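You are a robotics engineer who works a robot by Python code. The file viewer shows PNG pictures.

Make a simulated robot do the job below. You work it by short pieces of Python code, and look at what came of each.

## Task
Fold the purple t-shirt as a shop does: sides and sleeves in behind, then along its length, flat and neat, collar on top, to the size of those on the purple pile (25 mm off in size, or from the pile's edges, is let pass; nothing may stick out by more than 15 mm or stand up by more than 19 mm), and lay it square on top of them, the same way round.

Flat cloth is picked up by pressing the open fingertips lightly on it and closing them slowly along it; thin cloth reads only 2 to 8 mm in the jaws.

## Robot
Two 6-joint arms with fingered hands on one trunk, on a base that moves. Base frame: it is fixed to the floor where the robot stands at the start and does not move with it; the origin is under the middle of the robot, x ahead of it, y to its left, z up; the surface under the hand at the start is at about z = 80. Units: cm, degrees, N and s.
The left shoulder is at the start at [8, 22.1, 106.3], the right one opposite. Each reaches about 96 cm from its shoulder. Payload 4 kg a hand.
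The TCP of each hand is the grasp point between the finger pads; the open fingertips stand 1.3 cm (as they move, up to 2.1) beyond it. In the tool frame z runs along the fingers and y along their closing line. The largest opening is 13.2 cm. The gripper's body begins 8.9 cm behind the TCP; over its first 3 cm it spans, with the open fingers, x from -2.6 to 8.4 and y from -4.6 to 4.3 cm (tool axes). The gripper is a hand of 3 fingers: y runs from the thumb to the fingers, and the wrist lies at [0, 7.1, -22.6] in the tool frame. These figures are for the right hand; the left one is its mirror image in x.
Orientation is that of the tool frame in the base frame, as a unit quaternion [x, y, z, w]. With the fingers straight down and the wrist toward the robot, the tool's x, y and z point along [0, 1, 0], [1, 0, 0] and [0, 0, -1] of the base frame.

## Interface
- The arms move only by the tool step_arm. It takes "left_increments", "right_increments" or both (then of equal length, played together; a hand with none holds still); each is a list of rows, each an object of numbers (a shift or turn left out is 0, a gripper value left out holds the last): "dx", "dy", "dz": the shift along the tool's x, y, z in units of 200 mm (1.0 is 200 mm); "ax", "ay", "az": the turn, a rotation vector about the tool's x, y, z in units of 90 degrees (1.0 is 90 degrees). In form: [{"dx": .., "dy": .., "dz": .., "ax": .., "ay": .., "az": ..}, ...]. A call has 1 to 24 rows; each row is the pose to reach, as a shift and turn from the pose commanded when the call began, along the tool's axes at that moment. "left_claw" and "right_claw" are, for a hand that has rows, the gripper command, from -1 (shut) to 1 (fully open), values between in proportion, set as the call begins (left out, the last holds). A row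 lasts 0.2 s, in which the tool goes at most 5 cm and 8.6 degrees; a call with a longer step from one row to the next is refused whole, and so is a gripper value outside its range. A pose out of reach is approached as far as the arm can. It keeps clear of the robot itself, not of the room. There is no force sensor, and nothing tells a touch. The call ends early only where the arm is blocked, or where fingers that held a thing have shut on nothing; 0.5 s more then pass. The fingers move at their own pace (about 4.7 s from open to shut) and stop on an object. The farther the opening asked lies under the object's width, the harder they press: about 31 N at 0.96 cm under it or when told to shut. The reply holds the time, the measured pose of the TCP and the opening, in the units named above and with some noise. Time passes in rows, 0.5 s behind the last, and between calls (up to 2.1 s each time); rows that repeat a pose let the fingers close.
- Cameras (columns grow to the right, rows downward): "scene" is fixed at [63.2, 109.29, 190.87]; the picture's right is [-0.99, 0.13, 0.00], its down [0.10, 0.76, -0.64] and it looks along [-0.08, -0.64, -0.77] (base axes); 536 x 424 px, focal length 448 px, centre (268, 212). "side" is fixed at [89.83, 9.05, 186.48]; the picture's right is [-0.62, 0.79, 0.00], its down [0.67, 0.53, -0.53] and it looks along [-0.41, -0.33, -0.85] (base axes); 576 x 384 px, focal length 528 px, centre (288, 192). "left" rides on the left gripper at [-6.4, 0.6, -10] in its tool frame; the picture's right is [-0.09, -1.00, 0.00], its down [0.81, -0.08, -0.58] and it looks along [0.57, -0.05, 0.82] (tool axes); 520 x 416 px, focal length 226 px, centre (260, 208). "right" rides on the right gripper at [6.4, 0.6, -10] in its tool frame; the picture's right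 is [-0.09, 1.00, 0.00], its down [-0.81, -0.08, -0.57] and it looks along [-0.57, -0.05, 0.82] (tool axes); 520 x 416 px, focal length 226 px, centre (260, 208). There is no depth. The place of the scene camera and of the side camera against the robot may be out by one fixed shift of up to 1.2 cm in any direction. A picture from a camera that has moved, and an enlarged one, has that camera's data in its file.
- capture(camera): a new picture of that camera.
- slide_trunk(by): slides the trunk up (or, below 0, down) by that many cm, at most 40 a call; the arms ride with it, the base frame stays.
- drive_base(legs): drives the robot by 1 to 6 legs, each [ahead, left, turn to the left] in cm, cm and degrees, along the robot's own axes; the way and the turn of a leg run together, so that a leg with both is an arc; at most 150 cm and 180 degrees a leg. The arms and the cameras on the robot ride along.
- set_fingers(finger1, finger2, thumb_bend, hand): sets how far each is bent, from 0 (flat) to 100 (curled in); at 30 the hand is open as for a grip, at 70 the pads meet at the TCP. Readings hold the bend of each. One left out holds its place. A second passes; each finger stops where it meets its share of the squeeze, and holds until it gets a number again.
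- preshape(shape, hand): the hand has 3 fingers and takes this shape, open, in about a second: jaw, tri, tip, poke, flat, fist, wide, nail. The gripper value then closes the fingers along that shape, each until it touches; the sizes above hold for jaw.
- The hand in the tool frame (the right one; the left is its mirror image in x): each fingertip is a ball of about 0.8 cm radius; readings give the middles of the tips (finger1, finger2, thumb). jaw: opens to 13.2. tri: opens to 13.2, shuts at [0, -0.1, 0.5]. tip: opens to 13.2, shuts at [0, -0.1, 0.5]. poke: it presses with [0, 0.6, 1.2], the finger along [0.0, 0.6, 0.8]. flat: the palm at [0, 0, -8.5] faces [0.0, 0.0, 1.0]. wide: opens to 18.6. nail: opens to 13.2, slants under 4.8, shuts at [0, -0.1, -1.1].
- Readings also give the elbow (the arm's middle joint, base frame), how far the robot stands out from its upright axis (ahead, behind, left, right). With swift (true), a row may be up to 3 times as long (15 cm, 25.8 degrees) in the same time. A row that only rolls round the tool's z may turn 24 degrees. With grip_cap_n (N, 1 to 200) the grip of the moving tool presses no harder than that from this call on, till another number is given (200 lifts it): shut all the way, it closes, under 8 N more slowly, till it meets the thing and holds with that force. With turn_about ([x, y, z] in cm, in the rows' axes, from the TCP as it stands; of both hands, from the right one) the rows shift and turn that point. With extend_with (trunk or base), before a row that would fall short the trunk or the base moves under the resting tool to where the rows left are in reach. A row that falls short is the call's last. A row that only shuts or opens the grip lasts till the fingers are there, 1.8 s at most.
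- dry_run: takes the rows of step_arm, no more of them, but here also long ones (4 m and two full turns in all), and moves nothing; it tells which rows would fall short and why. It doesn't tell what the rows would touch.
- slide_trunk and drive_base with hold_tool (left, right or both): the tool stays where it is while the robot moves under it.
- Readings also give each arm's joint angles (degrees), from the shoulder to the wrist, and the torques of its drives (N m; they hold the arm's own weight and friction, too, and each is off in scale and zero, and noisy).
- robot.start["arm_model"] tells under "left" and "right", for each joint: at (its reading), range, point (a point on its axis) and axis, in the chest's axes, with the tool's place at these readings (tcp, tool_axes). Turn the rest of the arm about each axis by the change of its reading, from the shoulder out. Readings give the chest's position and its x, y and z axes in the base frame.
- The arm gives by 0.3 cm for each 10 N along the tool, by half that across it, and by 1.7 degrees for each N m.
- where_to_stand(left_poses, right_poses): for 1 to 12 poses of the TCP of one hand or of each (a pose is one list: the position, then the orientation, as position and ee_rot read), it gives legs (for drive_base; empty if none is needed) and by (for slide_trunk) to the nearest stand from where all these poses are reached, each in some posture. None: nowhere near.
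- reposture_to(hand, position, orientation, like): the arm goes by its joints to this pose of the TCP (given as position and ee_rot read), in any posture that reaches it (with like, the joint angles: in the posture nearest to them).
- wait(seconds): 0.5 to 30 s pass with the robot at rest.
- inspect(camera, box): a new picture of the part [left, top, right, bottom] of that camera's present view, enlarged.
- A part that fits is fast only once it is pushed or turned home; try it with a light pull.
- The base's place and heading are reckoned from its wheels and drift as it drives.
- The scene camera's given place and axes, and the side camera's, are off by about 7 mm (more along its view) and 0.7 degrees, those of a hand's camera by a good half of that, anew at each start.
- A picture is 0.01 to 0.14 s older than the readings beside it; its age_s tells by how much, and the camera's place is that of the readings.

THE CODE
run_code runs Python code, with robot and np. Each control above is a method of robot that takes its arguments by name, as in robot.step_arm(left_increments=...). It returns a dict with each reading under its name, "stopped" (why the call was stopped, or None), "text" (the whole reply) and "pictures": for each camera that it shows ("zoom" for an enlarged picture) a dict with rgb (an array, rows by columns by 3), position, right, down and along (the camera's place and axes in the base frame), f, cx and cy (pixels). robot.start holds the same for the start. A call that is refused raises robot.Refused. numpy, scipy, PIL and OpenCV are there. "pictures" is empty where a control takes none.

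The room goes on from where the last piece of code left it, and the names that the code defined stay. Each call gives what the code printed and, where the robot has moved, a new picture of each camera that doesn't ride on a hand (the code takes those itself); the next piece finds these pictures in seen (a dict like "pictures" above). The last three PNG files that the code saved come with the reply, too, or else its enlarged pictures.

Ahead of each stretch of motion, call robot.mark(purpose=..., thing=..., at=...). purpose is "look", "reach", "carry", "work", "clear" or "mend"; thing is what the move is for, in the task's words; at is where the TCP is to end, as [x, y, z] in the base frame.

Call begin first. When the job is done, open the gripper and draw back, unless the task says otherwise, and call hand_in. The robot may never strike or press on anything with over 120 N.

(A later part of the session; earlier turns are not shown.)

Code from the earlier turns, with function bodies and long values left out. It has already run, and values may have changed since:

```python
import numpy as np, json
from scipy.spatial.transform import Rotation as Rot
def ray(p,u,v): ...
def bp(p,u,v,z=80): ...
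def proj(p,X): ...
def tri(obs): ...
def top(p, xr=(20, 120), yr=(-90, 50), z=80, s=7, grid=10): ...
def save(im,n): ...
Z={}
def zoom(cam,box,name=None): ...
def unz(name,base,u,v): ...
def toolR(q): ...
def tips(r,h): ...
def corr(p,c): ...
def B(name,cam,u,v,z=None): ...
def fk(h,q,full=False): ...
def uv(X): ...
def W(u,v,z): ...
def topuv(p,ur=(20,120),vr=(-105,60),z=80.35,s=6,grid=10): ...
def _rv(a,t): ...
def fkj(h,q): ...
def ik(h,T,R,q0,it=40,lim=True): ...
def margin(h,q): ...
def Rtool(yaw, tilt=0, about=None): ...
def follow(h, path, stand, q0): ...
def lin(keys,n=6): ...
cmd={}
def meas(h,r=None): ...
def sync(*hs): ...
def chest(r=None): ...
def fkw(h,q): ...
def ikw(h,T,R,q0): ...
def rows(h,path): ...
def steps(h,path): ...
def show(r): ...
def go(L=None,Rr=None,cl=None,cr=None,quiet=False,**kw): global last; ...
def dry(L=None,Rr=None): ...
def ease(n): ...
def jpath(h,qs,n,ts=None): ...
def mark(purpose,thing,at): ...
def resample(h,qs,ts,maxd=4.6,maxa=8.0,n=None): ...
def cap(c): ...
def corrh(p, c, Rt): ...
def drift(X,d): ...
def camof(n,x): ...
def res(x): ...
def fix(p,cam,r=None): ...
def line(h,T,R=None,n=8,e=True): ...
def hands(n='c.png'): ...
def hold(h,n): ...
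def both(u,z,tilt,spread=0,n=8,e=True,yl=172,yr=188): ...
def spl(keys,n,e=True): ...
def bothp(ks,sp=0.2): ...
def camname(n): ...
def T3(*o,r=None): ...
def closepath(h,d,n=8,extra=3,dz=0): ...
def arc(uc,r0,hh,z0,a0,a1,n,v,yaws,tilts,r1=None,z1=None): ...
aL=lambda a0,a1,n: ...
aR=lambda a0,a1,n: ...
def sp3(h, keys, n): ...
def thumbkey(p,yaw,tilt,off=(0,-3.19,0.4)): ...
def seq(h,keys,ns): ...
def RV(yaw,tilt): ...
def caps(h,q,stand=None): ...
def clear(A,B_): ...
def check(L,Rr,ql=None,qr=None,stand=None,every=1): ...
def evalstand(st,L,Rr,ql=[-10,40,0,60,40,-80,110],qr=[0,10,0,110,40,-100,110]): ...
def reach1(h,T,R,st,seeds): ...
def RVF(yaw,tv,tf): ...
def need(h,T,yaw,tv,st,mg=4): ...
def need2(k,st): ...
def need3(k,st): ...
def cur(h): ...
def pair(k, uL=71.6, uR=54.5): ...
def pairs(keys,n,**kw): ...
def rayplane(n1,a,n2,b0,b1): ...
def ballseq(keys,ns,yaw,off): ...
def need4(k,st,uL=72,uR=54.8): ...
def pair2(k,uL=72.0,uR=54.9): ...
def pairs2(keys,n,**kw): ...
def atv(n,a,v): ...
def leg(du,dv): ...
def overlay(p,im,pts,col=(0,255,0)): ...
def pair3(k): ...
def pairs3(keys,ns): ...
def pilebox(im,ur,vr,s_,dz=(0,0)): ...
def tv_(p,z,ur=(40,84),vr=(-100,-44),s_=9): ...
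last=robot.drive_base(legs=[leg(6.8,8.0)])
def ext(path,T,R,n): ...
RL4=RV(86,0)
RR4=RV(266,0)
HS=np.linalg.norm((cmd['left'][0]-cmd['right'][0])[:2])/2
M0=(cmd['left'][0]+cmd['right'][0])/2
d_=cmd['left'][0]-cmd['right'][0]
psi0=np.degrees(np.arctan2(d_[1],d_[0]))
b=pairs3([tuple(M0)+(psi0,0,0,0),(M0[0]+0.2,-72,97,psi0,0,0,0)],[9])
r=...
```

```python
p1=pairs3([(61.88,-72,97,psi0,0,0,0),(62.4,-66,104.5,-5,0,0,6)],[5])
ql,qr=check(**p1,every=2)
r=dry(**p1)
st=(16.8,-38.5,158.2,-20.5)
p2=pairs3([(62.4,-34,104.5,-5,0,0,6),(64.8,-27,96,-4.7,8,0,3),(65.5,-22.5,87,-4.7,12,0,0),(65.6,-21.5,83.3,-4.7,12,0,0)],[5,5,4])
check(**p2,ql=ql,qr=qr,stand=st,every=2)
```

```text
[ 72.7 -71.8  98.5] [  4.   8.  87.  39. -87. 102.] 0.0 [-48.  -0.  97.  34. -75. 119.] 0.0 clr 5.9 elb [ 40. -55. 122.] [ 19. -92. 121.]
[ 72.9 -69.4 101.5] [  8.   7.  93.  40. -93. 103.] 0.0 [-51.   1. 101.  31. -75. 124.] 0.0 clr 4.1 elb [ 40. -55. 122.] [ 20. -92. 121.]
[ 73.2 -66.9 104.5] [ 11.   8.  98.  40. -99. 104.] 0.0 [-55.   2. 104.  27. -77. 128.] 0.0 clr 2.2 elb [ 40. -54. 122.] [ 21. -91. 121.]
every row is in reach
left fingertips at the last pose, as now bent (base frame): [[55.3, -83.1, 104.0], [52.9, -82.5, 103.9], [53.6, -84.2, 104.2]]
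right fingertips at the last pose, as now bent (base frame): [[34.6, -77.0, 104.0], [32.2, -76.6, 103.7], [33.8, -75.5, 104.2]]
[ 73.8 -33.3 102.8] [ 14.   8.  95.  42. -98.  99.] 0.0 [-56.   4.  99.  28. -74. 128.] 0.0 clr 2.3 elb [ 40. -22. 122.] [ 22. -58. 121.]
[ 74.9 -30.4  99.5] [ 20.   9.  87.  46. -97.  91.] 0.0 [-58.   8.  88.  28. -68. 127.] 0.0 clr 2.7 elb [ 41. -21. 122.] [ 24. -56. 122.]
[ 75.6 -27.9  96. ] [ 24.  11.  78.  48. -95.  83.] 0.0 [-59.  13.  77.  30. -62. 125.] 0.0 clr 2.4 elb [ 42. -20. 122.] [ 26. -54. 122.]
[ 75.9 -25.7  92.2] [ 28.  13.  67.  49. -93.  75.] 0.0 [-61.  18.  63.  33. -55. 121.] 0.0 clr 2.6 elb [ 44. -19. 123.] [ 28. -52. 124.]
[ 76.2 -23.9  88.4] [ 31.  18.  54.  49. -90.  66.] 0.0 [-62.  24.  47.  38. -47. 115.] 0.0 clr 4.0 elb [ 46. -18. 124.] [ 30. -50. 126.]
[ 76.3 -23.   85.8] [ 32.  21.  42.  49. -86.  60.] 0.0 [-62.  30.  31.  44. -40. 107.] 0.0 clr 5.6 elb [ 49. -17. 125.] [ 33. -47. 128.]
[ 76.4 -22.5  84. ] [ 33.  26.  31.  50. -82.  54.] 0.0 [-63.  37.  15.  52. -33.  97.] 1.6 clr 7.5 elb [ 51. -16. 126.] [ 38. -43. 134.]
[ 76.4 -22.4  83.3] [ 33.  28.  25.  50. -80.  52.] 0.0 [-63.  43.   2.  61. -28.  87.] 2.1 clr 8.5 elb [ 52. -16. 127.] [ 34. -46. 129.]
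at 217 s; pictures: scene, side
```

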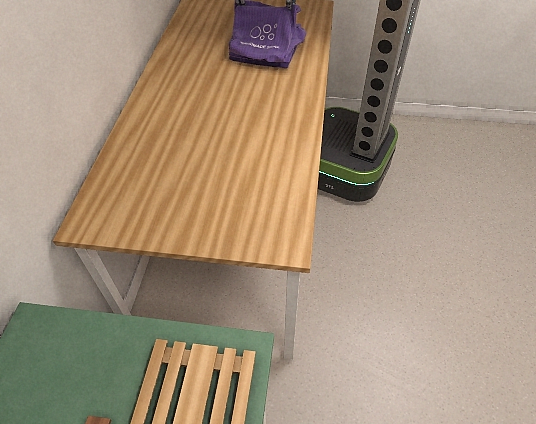

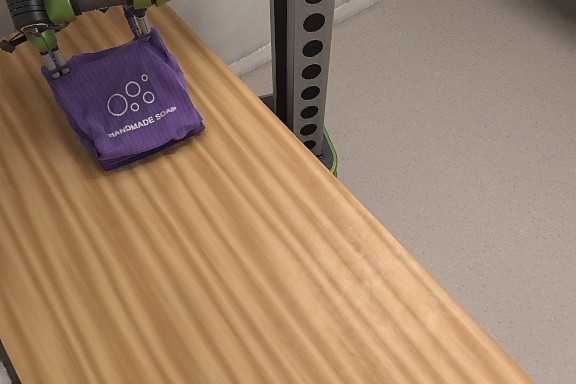

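```python
mark('mend','purple t-shirt',(65.4,-22,83.3))
p1=pairs3([(61.88,-72,97,psi0,0,0,0),(62.1,-69.5,101,-5,0,0,3)],[3])
go(**p1,quiet=True)
last=robot.drive_base(legs=[leg(0,38)]);sync();show(last)
zoom('scene',[170,0,340,130],'sc1'); zoom('side',[0,0,360,260],'sd1')
H=hands()
```

```text
t 220.8 stopped None chest [ 17.  -32.3 158.2] [7.98, -35.87, -35.6]
left [ 73.23 -32.34 100.88] err [0. 0. 0.] 0.0 gap 0.31 bend [71.0, 72.0, 67.0] tips [[-1.23, 0.55, 0.39], [1.15, 0.35, 0.37], [-0.03, -1.02, 0.27]] 
   q [6.5, 7.3, 0.0, 92.5, 39.5, -91.5, 103.3] tq [-0.12, 12.86, -0.09, 6.23, 0.46, 0.4, -0.07]
right [ 51.77 -30.4  100.9 ] err [0. 0. 0.] 0.0 gap 0.23 bend [70.0, 68.0, 75.0] tips [[1.17, 0.78, 0.52], [-1.29, 1.05, 0.6], [-0.01, -0.5, 0.23]] 
   q [-49.8, 0.3, 0.0, 100.8, 31.7, -76.3, 122.1] tq [0.74, 7.88, -0.41, 5.71, 0.52, 0.08, 0.23]
at 222 s; pictures: scene, side, sc1.png, sd1.png, c.png
```

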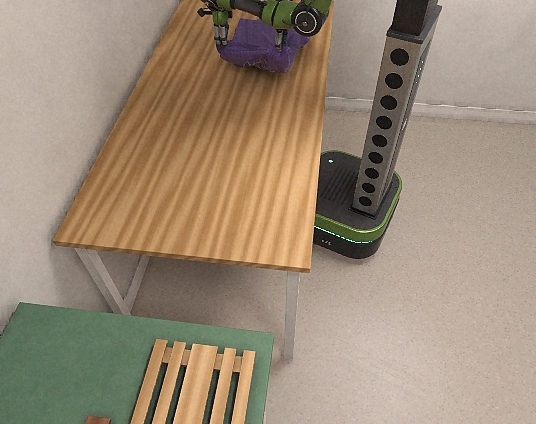

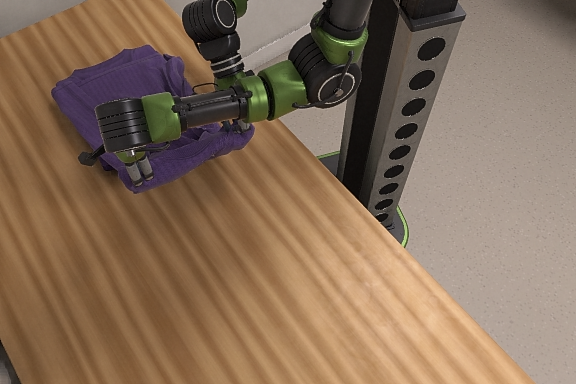

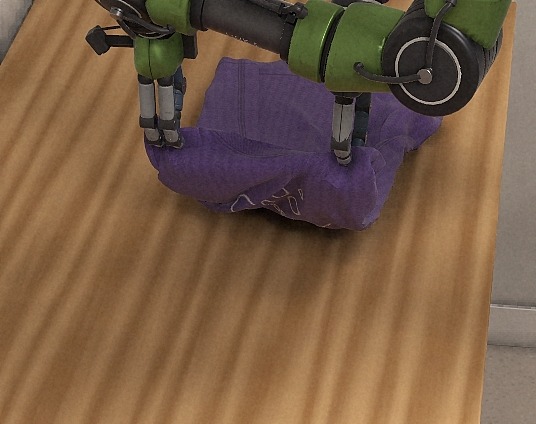

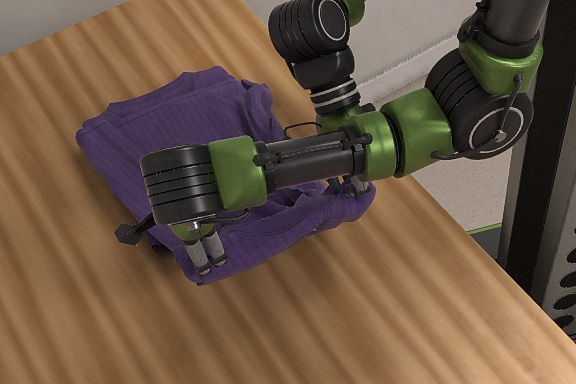

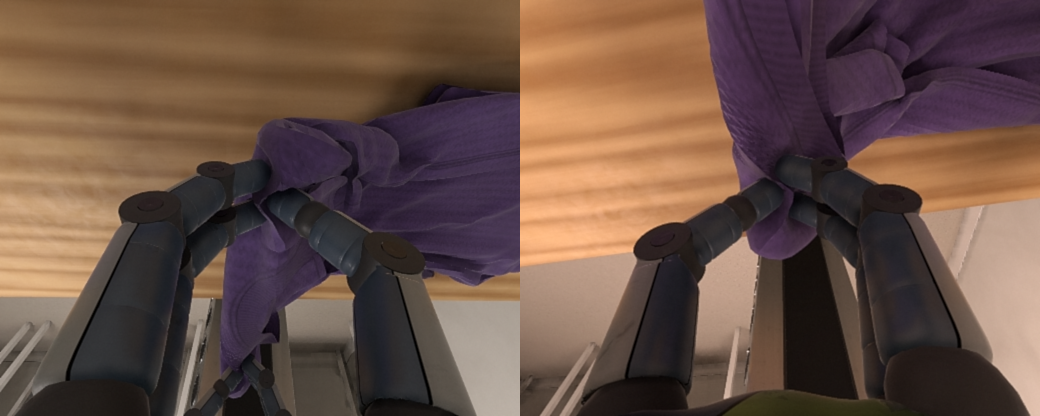

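```python
last=robot.slide_trunk(by=-8);sync();
M=(cmd['left'][0]+cmd['right'][0])/2;print(M)
p2=pairs3([(M[0],M[1],M[2],-5.2,0,0,3),(64.3,-25,89.5,-4.7,4,0,2),(64.8,-23,85.5,-4.7,6,0,0)],[4,3])
check(**p2,every=2)
go(**p2)
zoom('scene',[170,0,340,130],'sc1'); zoom('side',[0,0,360,260],'sd1')
H=hands()
```

```text
[ 62.4969343  -31.49170054  92.95      ]
[ 73.8 -30.4  92.3] [ 10.   8.  90.  41. -92. 100.] 0.0 [-52.   3.  97.  31. -74. 123.] 0.0 clr 4.2 elb [ 41. -16. 114.] [ 21. -53. 113.]
[ 74.8 -27.   90.5] [ 16.   8.  86.  43. -93.  94.] 0.0 [-55.   7.  89.  31. -70. 124.] 0.0 clr 3.7 elb [ 41. -16. 114.] [ 23. -51. 113.]
[ 75.3 -25.   88.3] [ 19.   9.  81.  45. -92.  88.] 0.0 [-56.  10.  81.  32. -66. 123.] 0.0 clr 3.5 elb [ 42. -15. 114.] [ 25. -50. 114.]
[ 75.6 -23.9  85.5] [ 21.  10.  74.  46. -90.  83.] 0.0 [-57.  13.  73.  34. -62. 121.] 0.0 clr 3.5 elb [ 43. -15. 114.] [ 26. -49. 114.]
t 226.5 stopped None chest [ 17.1 -32.4 150.2] [7.98, -35.88, -35.6]
left [ 75.56 -23.88  85.42] err [-0.    0.01 -0.08] 0.2 gap 0.31 bend [72.0, 72.0, 67.0] tips [[-1.12, 0.42, 0.38], [1.15, 0.35, 0.37], [-0.02, -1.09, 0.22]] 
   q [21.1, 10.0, 0.0, 75.2, 45.7, -90.1, 83.2] tq [-0.15, 13.95, 0.06, 6.53, 0.58, 0.31, -0.08]
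right [ 54.03 -22.12  85.44] err [-0.   -0.01 -0.06] 0.1 gap 0.26 bend [70.0, 68.0, 75.0] tips [[1.17, 0.78, 0.52], [-1.29, 1.05, 0.6], [-0.01, -0.5, 0.23]] 
   q [-56.8, 12.4, 0.0, 73.4, 33.7, -61.8, 120.6] tq [-0.82, 10.7, 0.04, 5.2, 0.45, 0.08, 0.4]
at 227 s; pictures: scene, side, sc1.png, sd1.png, c.png
```

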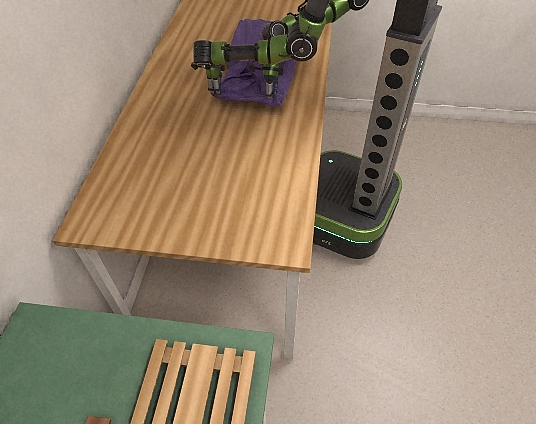

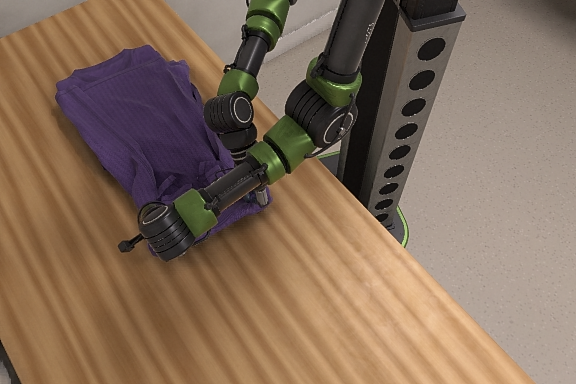

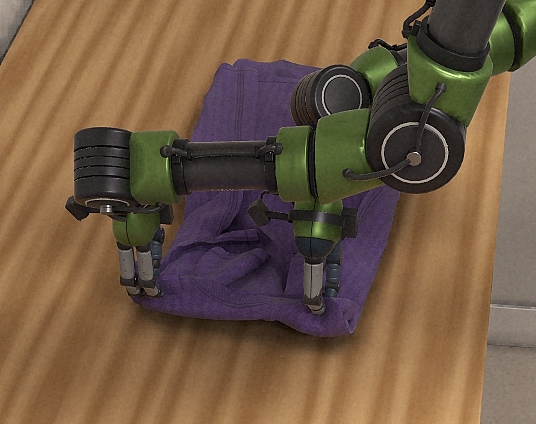

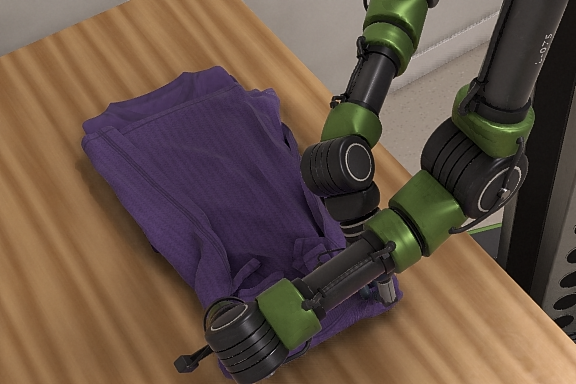

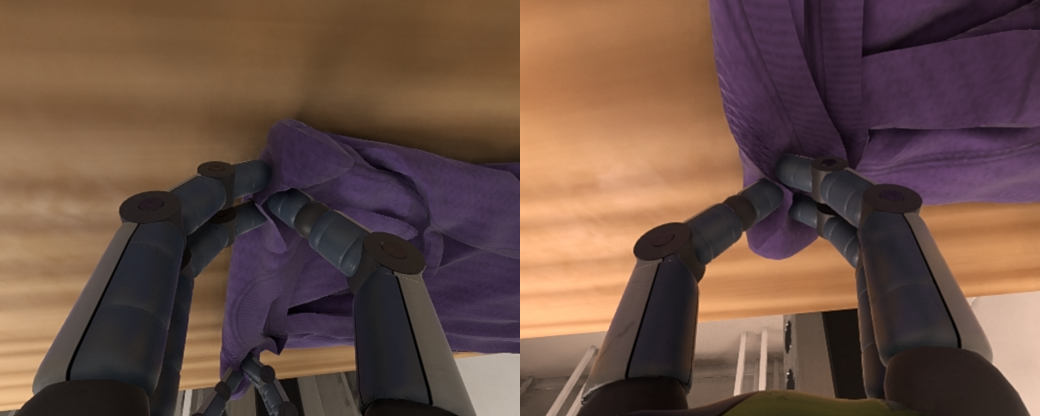

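```python
a=tv_(fix(Z['sd1'],'side'),83.6,ur=(38,88),vr=(-95,-10),s_=8)
b=tv_(fix(Z['sc1'],'scene'),83.6,ur=(38,88),vr=(-95,-10),s_=8)
save(np.vstack([a,b]),'t.png')
zoom('scene',[200,60,300,120],'sc2')
zoom('side',[40,30,220,150],'sd2');
```

```text
at 227 s; pictures: t.png, sc2.png, sd2.png
```

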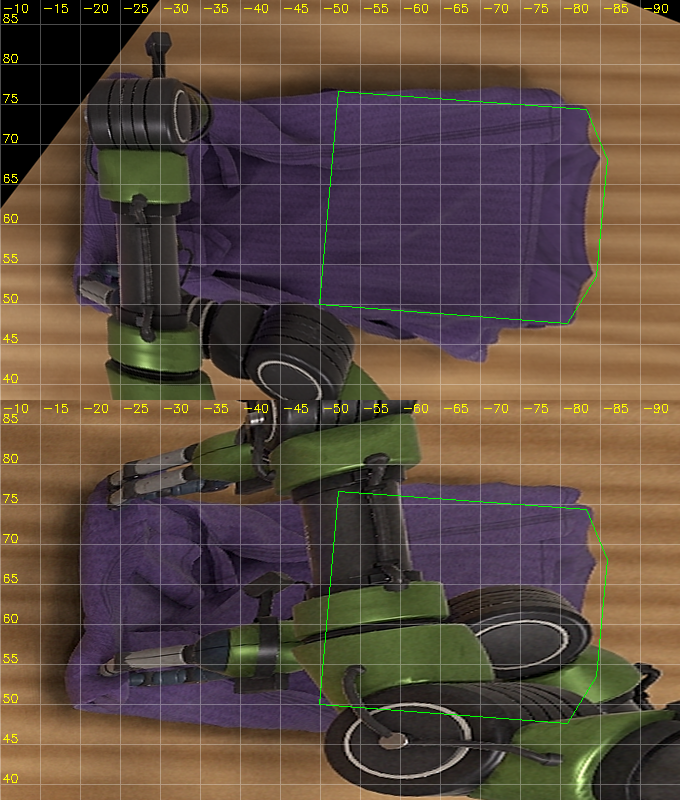

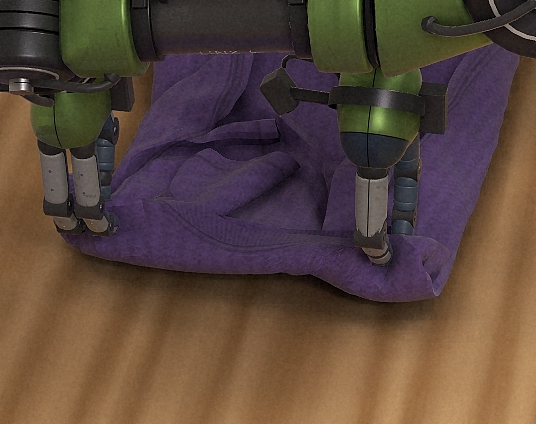

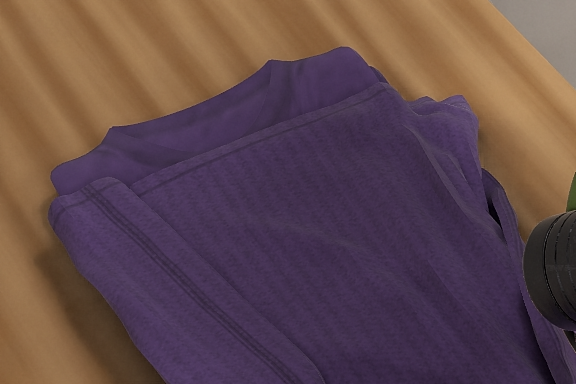

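```python
p3=pairs3([(64.8,-23,85.5,-4.7,6,0,0),(64.9,-21.8,83.0,-4.7,6,0,0)],[4])
go(**p3,quiet=True)
mark('clear','purple t-shirt',(64,-27,102))
go(L=hold('left',6),Rr=hold('right',6),cl=-0.35,cr=-0.35)
p4=pairs3([(64.9,-21.8,83.0,-4.7,6,0,0),(64.8,-22.5,88,-4.7,5,0,0),(64,-33,99,-4.7,0,0,10)],[3,5])
check(**p4,every=2)
```

```text
t 230.0 stopped None chest [ 17.1 -32.4 150.2] [7.98, -35.88, -35.6]
left [ 75.67 -22.66  82.96] err [ 0.    0.02 -0.04] 0.1 gap 4.45 bend [57.0, 57.0, 57.0] tips [[-1.16, 2.98, 0.47], [1.19, 3.01, 0.39], [-0.05, -3.09, 0.42]] 
   q [22.6, 11.2, 0.0, 69.5, 45.5, -88.0, 78.8] tq [0.41, 12.5, -0.09, 5.78, 0.59, -0.01, 0.0]
right [ 54.05 -20.91  82.92] err [-0.08  0.01 -0.08] 0.2 gap 4.29 bend [57.0, 57.0, 57.0] tips [[1.2, 2.99, 0.52], [-1.19, 2.92, 0.56], [-0.03, -3.17, 0.44]] 
   q [-58.0, 14.8, 0.0, 65.9, 34.9, -56.9, 118.4] tq [0.85, 11.42, 0.06, 5.57, 0.29, 0.17, 0.13]
[ 75.7 -22.8  84.5] [ 22.  11.  72.  45. -90.  81.] 0.0 [-58.  14.  69.  34. -59. 120.] 0.0 clr 3.2 elb [ 43. -14. 114.] [ 27. -48. 115.]
[ 75.6 -23.4  88. ] [ 21.  10.  80.  45. -93.  86.] 0.0 [-57.  12.  77.  32. -65. 124.] 0.0 clr 2.8 elb [ 42. -15. 114.] [ 26. -49. 114.]
[ 75.4 -25.8  92. ] [ 17.   9.  88.  44. -96.  94.] 0.0 [-55.   9.  89.  31. -71. 125.] 0.0 clr 2.8 elb [ 42. -15. 114.] [ 24. -51. 114.]
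[ 75.  -30.8  96.5] [ 10.  10.  95.  41. -97. 105.] 0.0 [-52.   3. 104.  29. -78. 124.] 0.0 clr 3.3 elb [ 42. -17. 114.] [ 21. -53. 113.]
[ 74.8 -33.9  99. ] [  5.  12.  97.  39. -97. 110.] 0.0 [-49.  -1. 112.  29. -81. 122.] 0.0 clr 3.7 elb [ 43. -18. 114.] [ 19. -54. 113.]
at 230 s; pictures: scene, side
```

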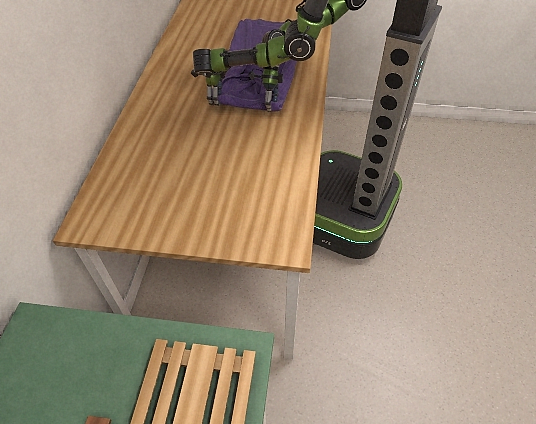

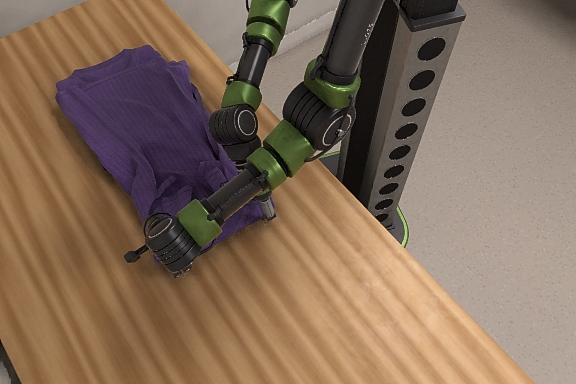

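```python
p4=pairs3([(64.9,-21.8,83.0,-4.7,6,0,0),(64.8,-22.5,88,-4.7,5,0,0),(64.5,-27,93,-4.7,0,0,3)],[3,3])
go(**p4)
zoom('scene',[190,10,320,125],'sc1'); zoom('side',[30,20,330,260],'sd1')
H=hands()
```

```text
t 232.1 stopped None chest [ 17.1 -32.4 150.2] [7.98, -35.88, -35.6]
left [ 75.28 -27.85  92.98] err [ 0.02  0.04 -0.02] 0.1 gap 4.45 bend [57.0, 57.0, 57.0] tips [[-1.16, 2.98, 0.47], [1.19, 3.01, 0.39], [-0.05, -3.09, 0.42]] 
   q [12.9, 9.0, 0.0, 90.6, 40.2, -95.1, 98.7] tq [0.01, 12.68, -0.01, 6.17, 0.58, 0.12, 0.0]
right [ 53.64 -26.07  92.92] err [-0.09  0.04 -0.08] 0.3 gap 4.29 bend [57.0, 57.0, 57.0] tips [[1.2, 2.99, 0.52], [-1.19, 2.92, 0.56], [-0.03, -3.17, 0.44]] 
   q [-53.9, 6.2, 0.0, 94.0, 30.2, -73.6, 124.6] tq [-0.26, 9.91, 0.43, 5.87, 0.22, 0.24, 0.13]
at 232 s; pictures: scene, side, sc1.png, sd1.png, c.png
```

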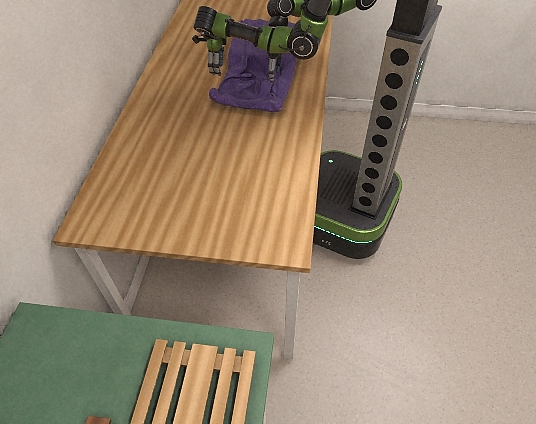

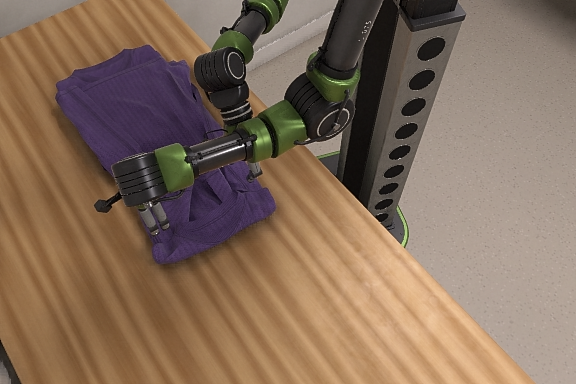

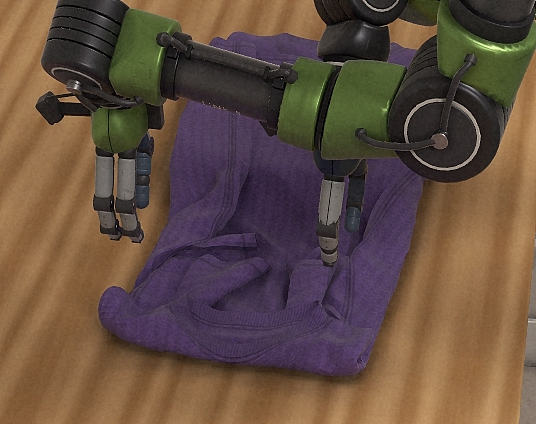

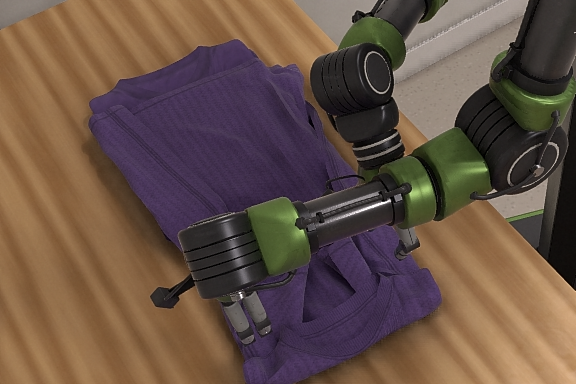

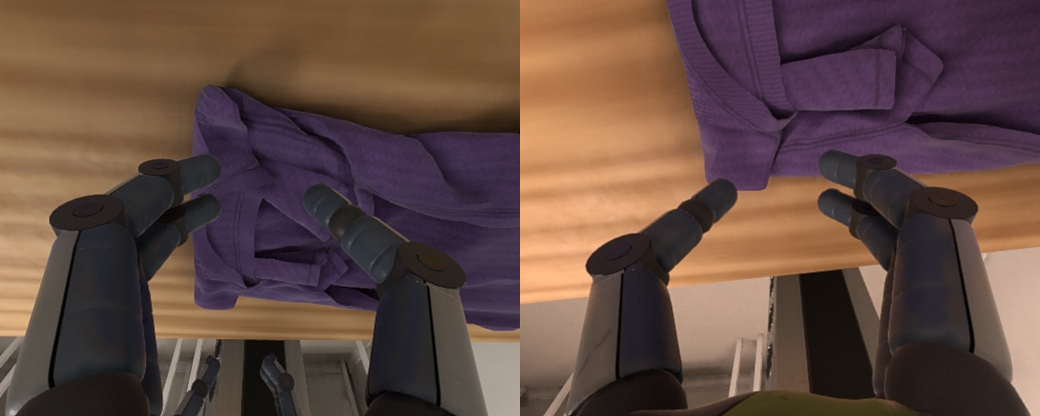

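```python
zoom('left',[170,60,450,330],'l1'); zoom('right',[130,0,520,230],'r1'); zoom('scene',[203,55,303,120],'sc2');
```

```text
at 232 s; pictures: l1.png, r1.png, sc2.png
```

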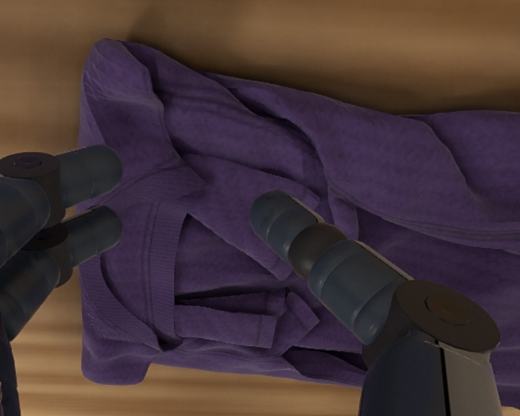

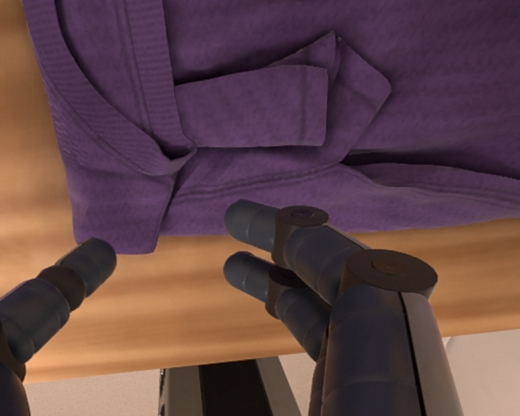

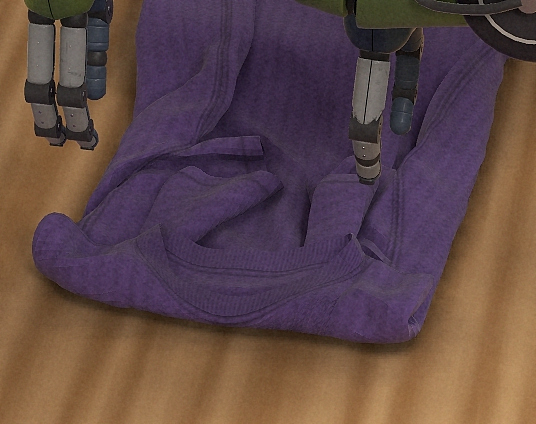

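```python
print('near cuff a',T3(('r1',325,67),('l1',277,316),('sc2',313,177)))
print('near cuff b',T3(('r1',325,143),('l1',272,346)))
print('near cuff c',T3(('r1',334,32),('l1',290,292)))
print('near cuff d',T3(('r1',391,85),('l1',318,322)))
print('near collar tip',T3(('r1',195,150),('l1',176,345),('sc2',354,234)))
print('far collar tip',T3(('l1',184,160),('sc2',159,226)))
print('far cuff',T3(('l1',283,279),('sc2',283,180)))
print('far corner',T3(('l1',106,40),('sc2',38,222)))
print('near corner',T3(('r1',156,252),('l1',142,381),('sc2',433,275)))
a=tv_(fix(Z['sc1'],'scene'),81.3,ur=(38,88),vr=(-70,-10),s_=10)
save(a,'t.png')
```

```text
near cuff a (array([ 59.34, -35.63,  83.07]), array([0.44, 0.37, 0.62]))
near cuff b (array([ 54.87, -36.14,  82.96]), array([0.13, 0.13]))
near cuff c (array([ 60.47, -36.87,  81.59]), array([0.32, 0.32]))
near cuff d (array([ 57.33, -40.02,  82.19]), array([0.14, 0.14]))
near collar tip (array([ 55.76, -27.71,  83.54]), array([0.28, 0.22, 0.13]))
far collar tip (array([ 71.54, -28.34,  81.82]), array([0.92, 0.92]))
far cuff (array([ 62.31, -36.12,  81.98]), array([0.09, 0.09]))
far corner (array([ 79.3 , -24.3 ,  84.89]), array([0.37, 0.37]))
near corner (array([ 49.22, -24.1 ,  83.06]), array([0.04, 0.04, 0.08]))
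at 232 s; pictures: t.png
```

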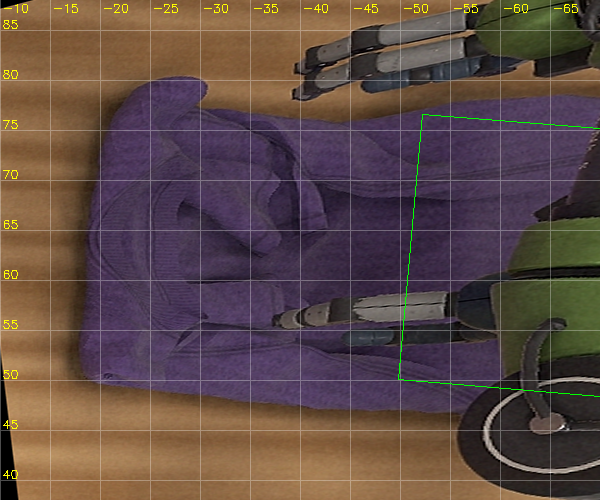

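```python
zoom('left',[180,75,300,195],'l2'); zoom('scene',[205,84,245,112],'sc3'); zoom('side',[140,215,215,270],'sd3');
```

```text
at 232 s; pictures: l2.png, sc3.png, sd3.png
```

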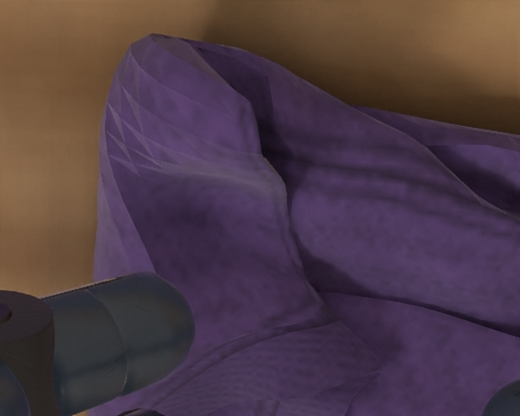

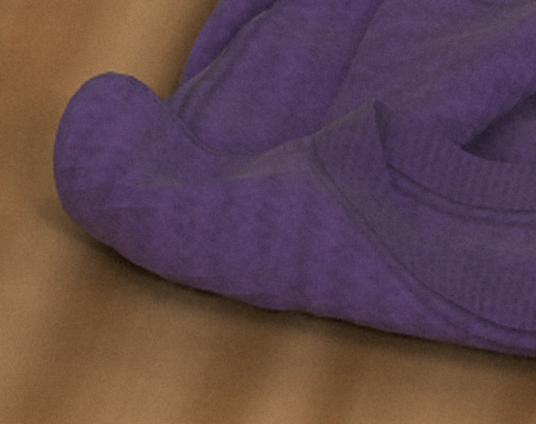

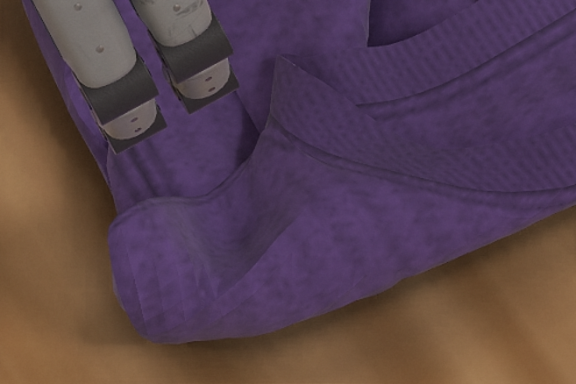

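```python
print('far tip',T3(('sc3',375,100),('sd3',278,56),('l2',384,369)))
print('rib base',T3(('sc3',313,137),('sd3',270,115),('l2',333,319)))
print('edge dip',T3(('sc3',235,152),('sd3',222,187),('l2',293,245)))
print('corner',T3(('sc3',110,72),('sd3',118,215)))
print('fold far',T3(('sc3',305,310),('sd3',400,283)))
```

```text
far tip (array([ 70.66, -29.32,  81.93]), array([0.13, 0.25, 0.23]))
rib base (array([ 72.13, -27.73,  81.64]), array([0.29, 0.28, 0.25]))
edge dip (array([ 74.45, -26.56,  81.64]), array([0.19, 0.32, 0.33]))
corner (array([ 77.87, -25.42,  85.15]), array([0.01, 0.01]))
fold far (array([ 71.5 , -20.47,  80.69]), array([0.17, 0.17]))
at 232 s; pictures: none, as the robot has not moved
```

```python
mark('mend','purple t-shirt',(73.3,-24.2,82.4))
RL=Rot.from_euler('z',-4.7,degrees=True).as_matrix()@RVF(90,0,0);RR=Rot.from_euler('z',-4.7,degrees=True).as_matrix()@RVF(270,0,0)
L=ext(line('left',(73.3,-24.2,86.5),RL,5),(73.3,-24.2,82.8),RL,4)
Rr=ext(line('right',(53.3,-23.6,87),RR,5),(53.3,-23.6,83.4),RR,4)
check(L,Rr,every=3)
go(L=L,Rr=Rr,cl=-0.62,cr=-0.62)
H=hands(); zoom('scene',[203,65,303,120],'sc2');
```

```text
[ 75.  -27.3  92. ] [ 14.   9.  89.  40. -94.  97.] 0.0 [-54.   7.  92.  31. -72. 124.] 0.0 clr 3.1 elb [ 41. -16. 114.] [ 23. -51. 113.]
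[ 73.6 -24.8  87.5] [ 17.   6.  84.  40. -91.  90.] 0.0 [-55.   9.  82.  33. -66. 122.] 0.0 clr 3.5 elb [ 40. -15. 113.] [ 24. -50. 114.]
[ 73.3 -24.2  84.6] [ 17.   6.  80.  40. -88.  87.] 0.0 [-56.  10.  76.  34. -63. 120.] 0.0 clr 3.6 elb [ 40. -15. 113.] [ 25. -50. 114.]
[ 73.3 -24.2  82.8] [ 17.   7.  76.  40. -85.  84.] 0.0 [-56.  11.  72.  35. -60. 118.] 0.0 clr 3.9 elb [ 40. -15. 113.] [ 25. -50. 114.]
t 234.4 stopped None chest [ 17.  -32.4 150.2] [7.98, -35.88, -35.6]
left [ 73.33 -24.16  82.82] err [0.03 0.04 0.02] 0.1 gap 2.52 bend [63.0, 62.0, 63.0] tips [[-1.15, 2.03, 0.46], [1.24, 2.05, 0.48], [0.03, -2.21, 0.4]] 
   q [17.6, 6.7, 0.0, 76.4, 40.3, -85.5, 84.5] tq [-0.44, 10.8, 0.31, 5.81, 0.46, 0.14, -0.02]
right [ 53.27 -23.58  83.36] err [-0.03  0.02 -0.04] 0.2 gap 2.47 bend [62.0, 63.0, 63.0] tips [[1.18, 2.11, 0.53], [-1.23, 1.99, 0.47], [-0.04, -2.2, 0.42]] 
   q [-55.9, 10.7, 0.0, 72.2, 34.8, -59.9, 117.8] tq [1.69, 10.6, 0.1, 5.37, 0.35, 0.27, 0.07]
at 235 s; pictures: scene, side, c.png, sc2.png
```

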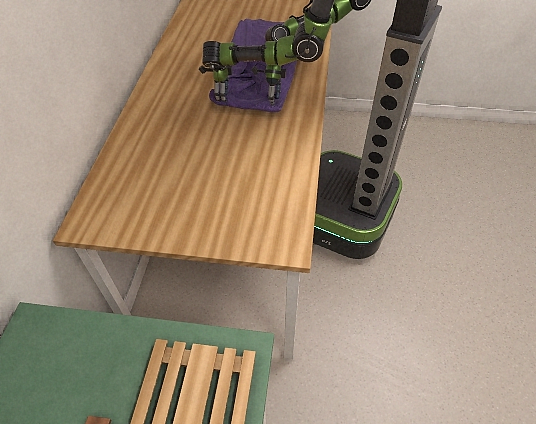

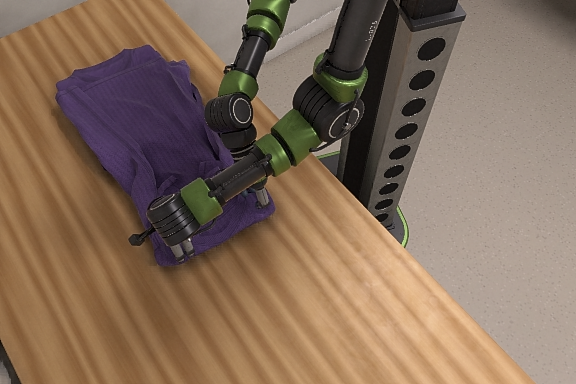

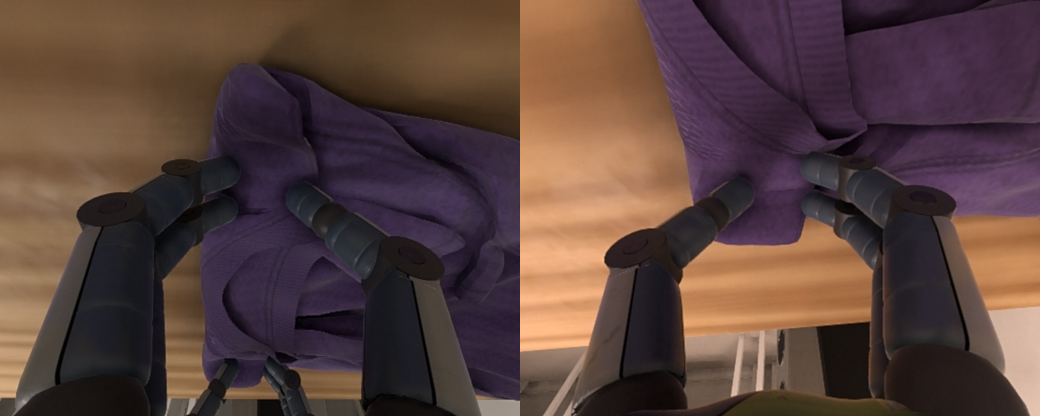

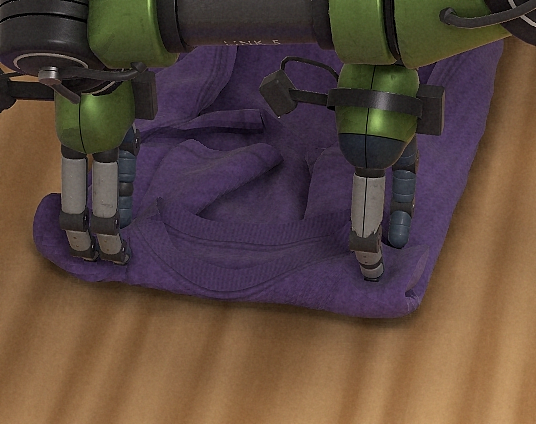

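```python
go(L=line('left',(73.3,-24.2,82.5),n=2),Rr=line('right',(53.3,-23.4,82.8),n=2))
```

```text
t 238.2 stopped None chest [ 17.  -32.4 150.2] [7.98, -35.88, -35.6]
left [ 73.33 -24.21  82.56] err [ 0.03 -0.01  0.06] 0.1 gap 2.55 bend [63.0, 62.0, 62.0] tips [[-1.15, 2.03, 0.46], [1.24, 2.05, 0.48], [-0.03, -2.21, 0.4]] 
   q [17.6, 6.9, 0.0, 75.7, 40.3, -85.0, 84.2] tq [0.11, 10.4, -0.05, 5.28, 0.48, 0.13, -0.07]
right [ 53.25 -23.41  82.76] err [-0.05 -0.01 -0.04] 0.2 gap 2.47 bend [62.0, 63.0, 63.0] tips [[1.18, 2.11, 0.53], [-1.23, 1.99, 0.47], [-0.04, -2.2, 0.42]] 
   q [-56.1, 11.1, 0.0, 70.6, 35.2, -58.8, 117.2] tq [-0.36, 10.39, -0.15, 5.21, 0.28, 0.22, 0.1]
at 238 s; pictures: scene, side
```

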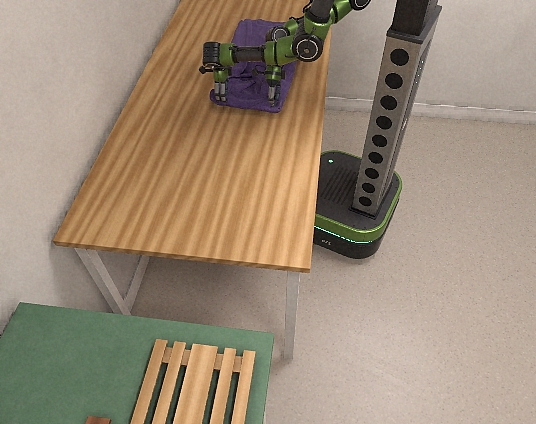

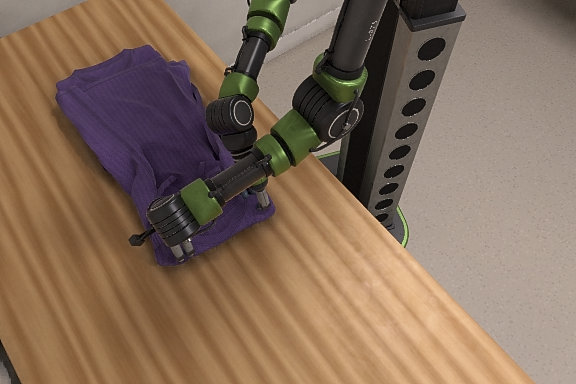

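```python
go(Rr=line('right',(53.3,-23.4,82.35),n=1),quiet=True)
print(meas('right')[0]-cmd['right'][0])
go(L=closepath('left',0.6,5,3),Rr=closepath('right',-0.6,5,3),cl=-1,cr=-1)
H=hands(); zoom('scene',[203,65,303,120],'sc2');
```

```text
[-0.02685352  0.03365104  0.03      ]
t 241.0 stopped None chest [ 17.  -32.4 150.2] [7.98, -35.88, -35.6]
left [ 73.34 -23.57  82.5 ] err [-0.01  0.03  0.  ] 0.1 gap 0.0 bend [71.0, 71.0, 70.0] tips [[-1.19, 0.5, 0.65], [1.18, 0.61, 0.58], [-0.03, -0.58, 0.56]] 
   q [18.5, 6.9, 0.0, 75.6, 40.2, -85.6, 83.5] tq [0.41, 10.59, 0.23, 5.98, 0.33, 0.23, -0.04]
right [ 53.35 -22.83  82.34] err [ 0.   -0.03 -0.01] 0.2 gap 0.0 bend [71.0, 71.0, 70.0] tips [[1.13, 0.62, 0.64], [-1.16, 0.41, 0.64], [-0.03, -0.75, 0.32]] 
   q [-56.7, 12.1, 0.0, 68.6, 35.3, -57.6, 117.0] tq [0.12, 10.08, 0.16, 4.71, 0.28, 0.05, 0.24]
at 242 s; pictures: scene, side, c.png, sc2.png
```

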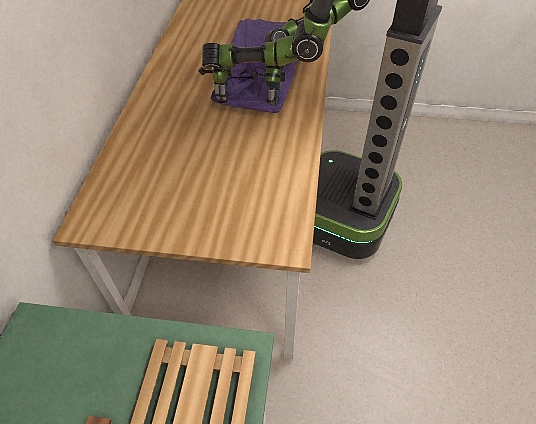

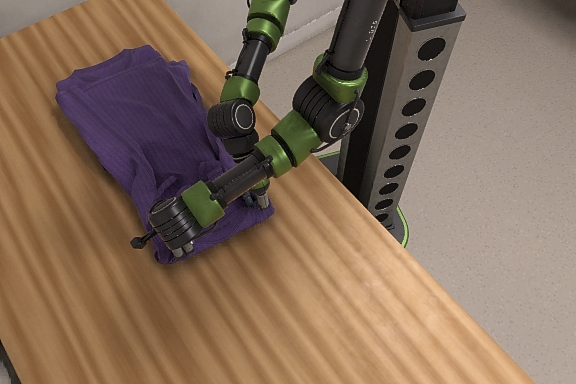

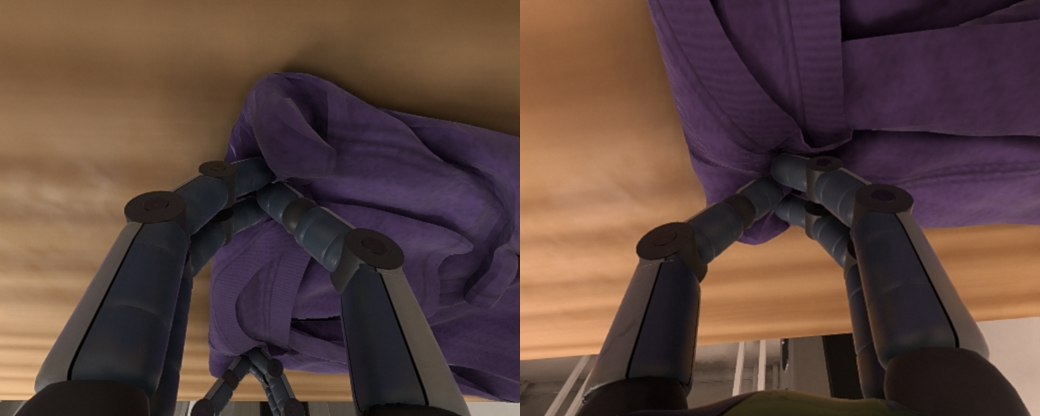

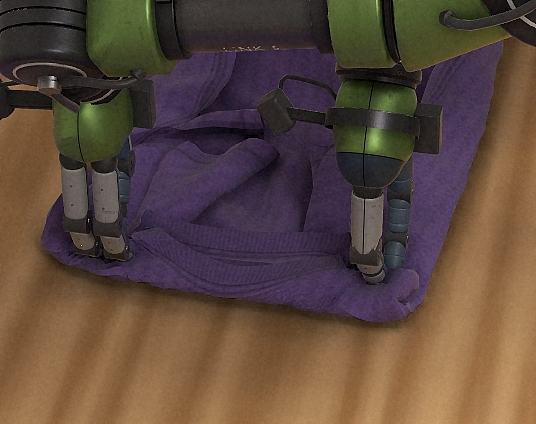

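```python
mark('mend','purple t-shirt',(64,24,83))
TL,_=cmd['left'];TR,_=cmd['right']
go(L=line('left',TL+[0.2,2.5,4.5],n=4),Rr=line('right',TR+[0.2,2.5,4.6],n=4))
H=hands(); zoom('scene',[203,65,303,120],'sc2');
```

```text
t 243.3 stopped None chest [ 17.  -32.4 150.2] [7.98, -35.88, -35.6]
left [ 73.57 -21.06  86.97] err [ 0.02  0.04 -0.03] 0.2 gap 0.0 bend [71.0, 71.0, 70.0] tips [[-1.19, 0.5, 0.65], [1.18, 0.61, 0.58], [-0.08, -0.51, 0.42]] 
   q [21.9, 5.9, 0.0, 84.4, 40.0, -93.7, 85.9] tq [-0.19, 11.68, -0.28, 6.2, 0.5, 0.11, 0.05]
right [ 53.53 -20.28  86.85] err [-0.02  0.02 -0.1 ] 0.2 gap 0.0 bend [71.0, 71.0, 71.0] tips [[1.13, 0.62, 0.64], [-1.16, 0.41, 0.64], [-0.03, -0.55, 0.26]] 
   q [-59.1, 13.2, 0.0, 74.8, 32.0, -62.3, 124.0] tq [-0.56, 12.16, 0.24, 4.95, 0.31, 0.1, 0.36]
at 243 s; pictures: scene, side, c.png, sc2.png
```

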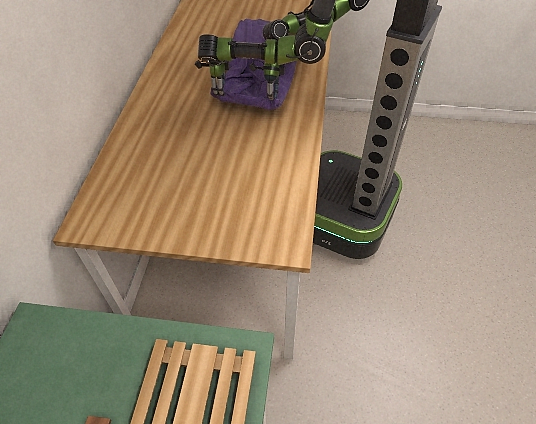

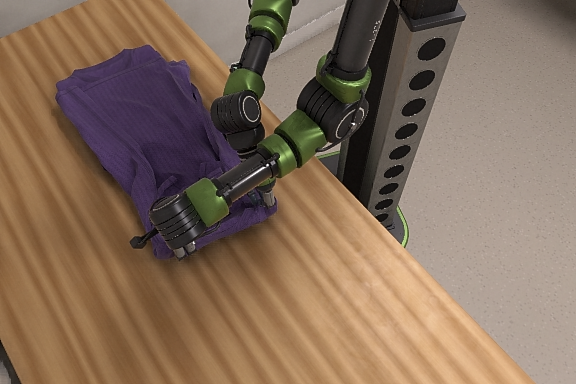

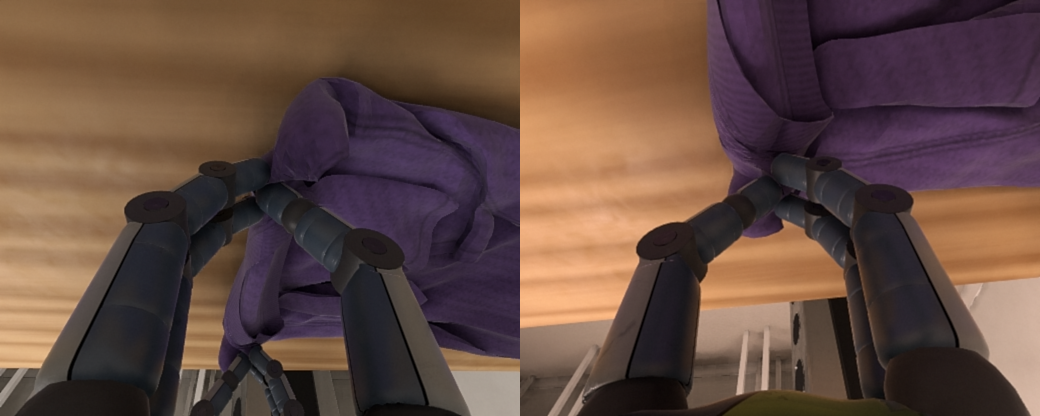

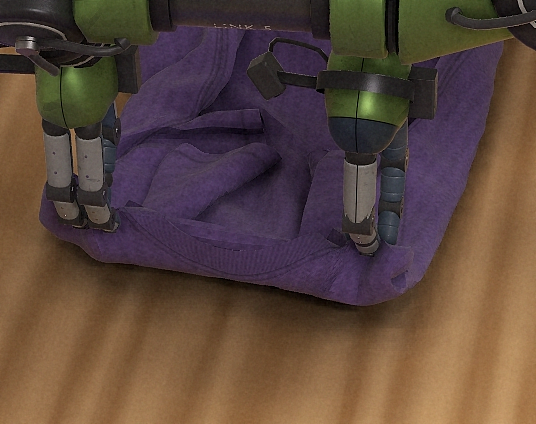

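```python
last=robot.drive_base(legs=[leg(0,41)]);sync();show(last)
zoom('scene',[150,10,340,230],'sc1'); 
H=hands()
```

```text
t 246.9 stopped None chest [ 17.5   8.6 150.2] [18.85, 4.18, -35.7]
left [74.02 19.81 86.94] err [0. 0. 0.] 0.0 gap 0.0 bend [71.0, 71.0, 70.0] tips [[-1.19, 0.5, 0.65], [1.18, 0.61, 0.58], [-0.08, -0.51, 0.42]] 
   q [21.8, 5.8, 0.0, 84.4, 40.0, -93.7, 85.9] tq [0.59, 11.26, 0.12, 6.33, 0.51, 0.08, -0.03]
right [54.01 20.66 86.86] err [0. 0. 0.] 0.0 gap 0.0 bend [71.0, 71.0, 71.0] tips [[1.13, 0.62, 0.64], [-1.16, 0.41, 0.64], [-0.03, -0.55, 0.26]] 
   q [-59.1, 13.2, 0.0, 74.8, 32.1, -62.4, 124.0] tq [-0.16, 11.52, 0.12, 6.06, 0.36, 0.32, 0.23]
at 247 s; pictures: scene, side, sc1.png, c.png
```

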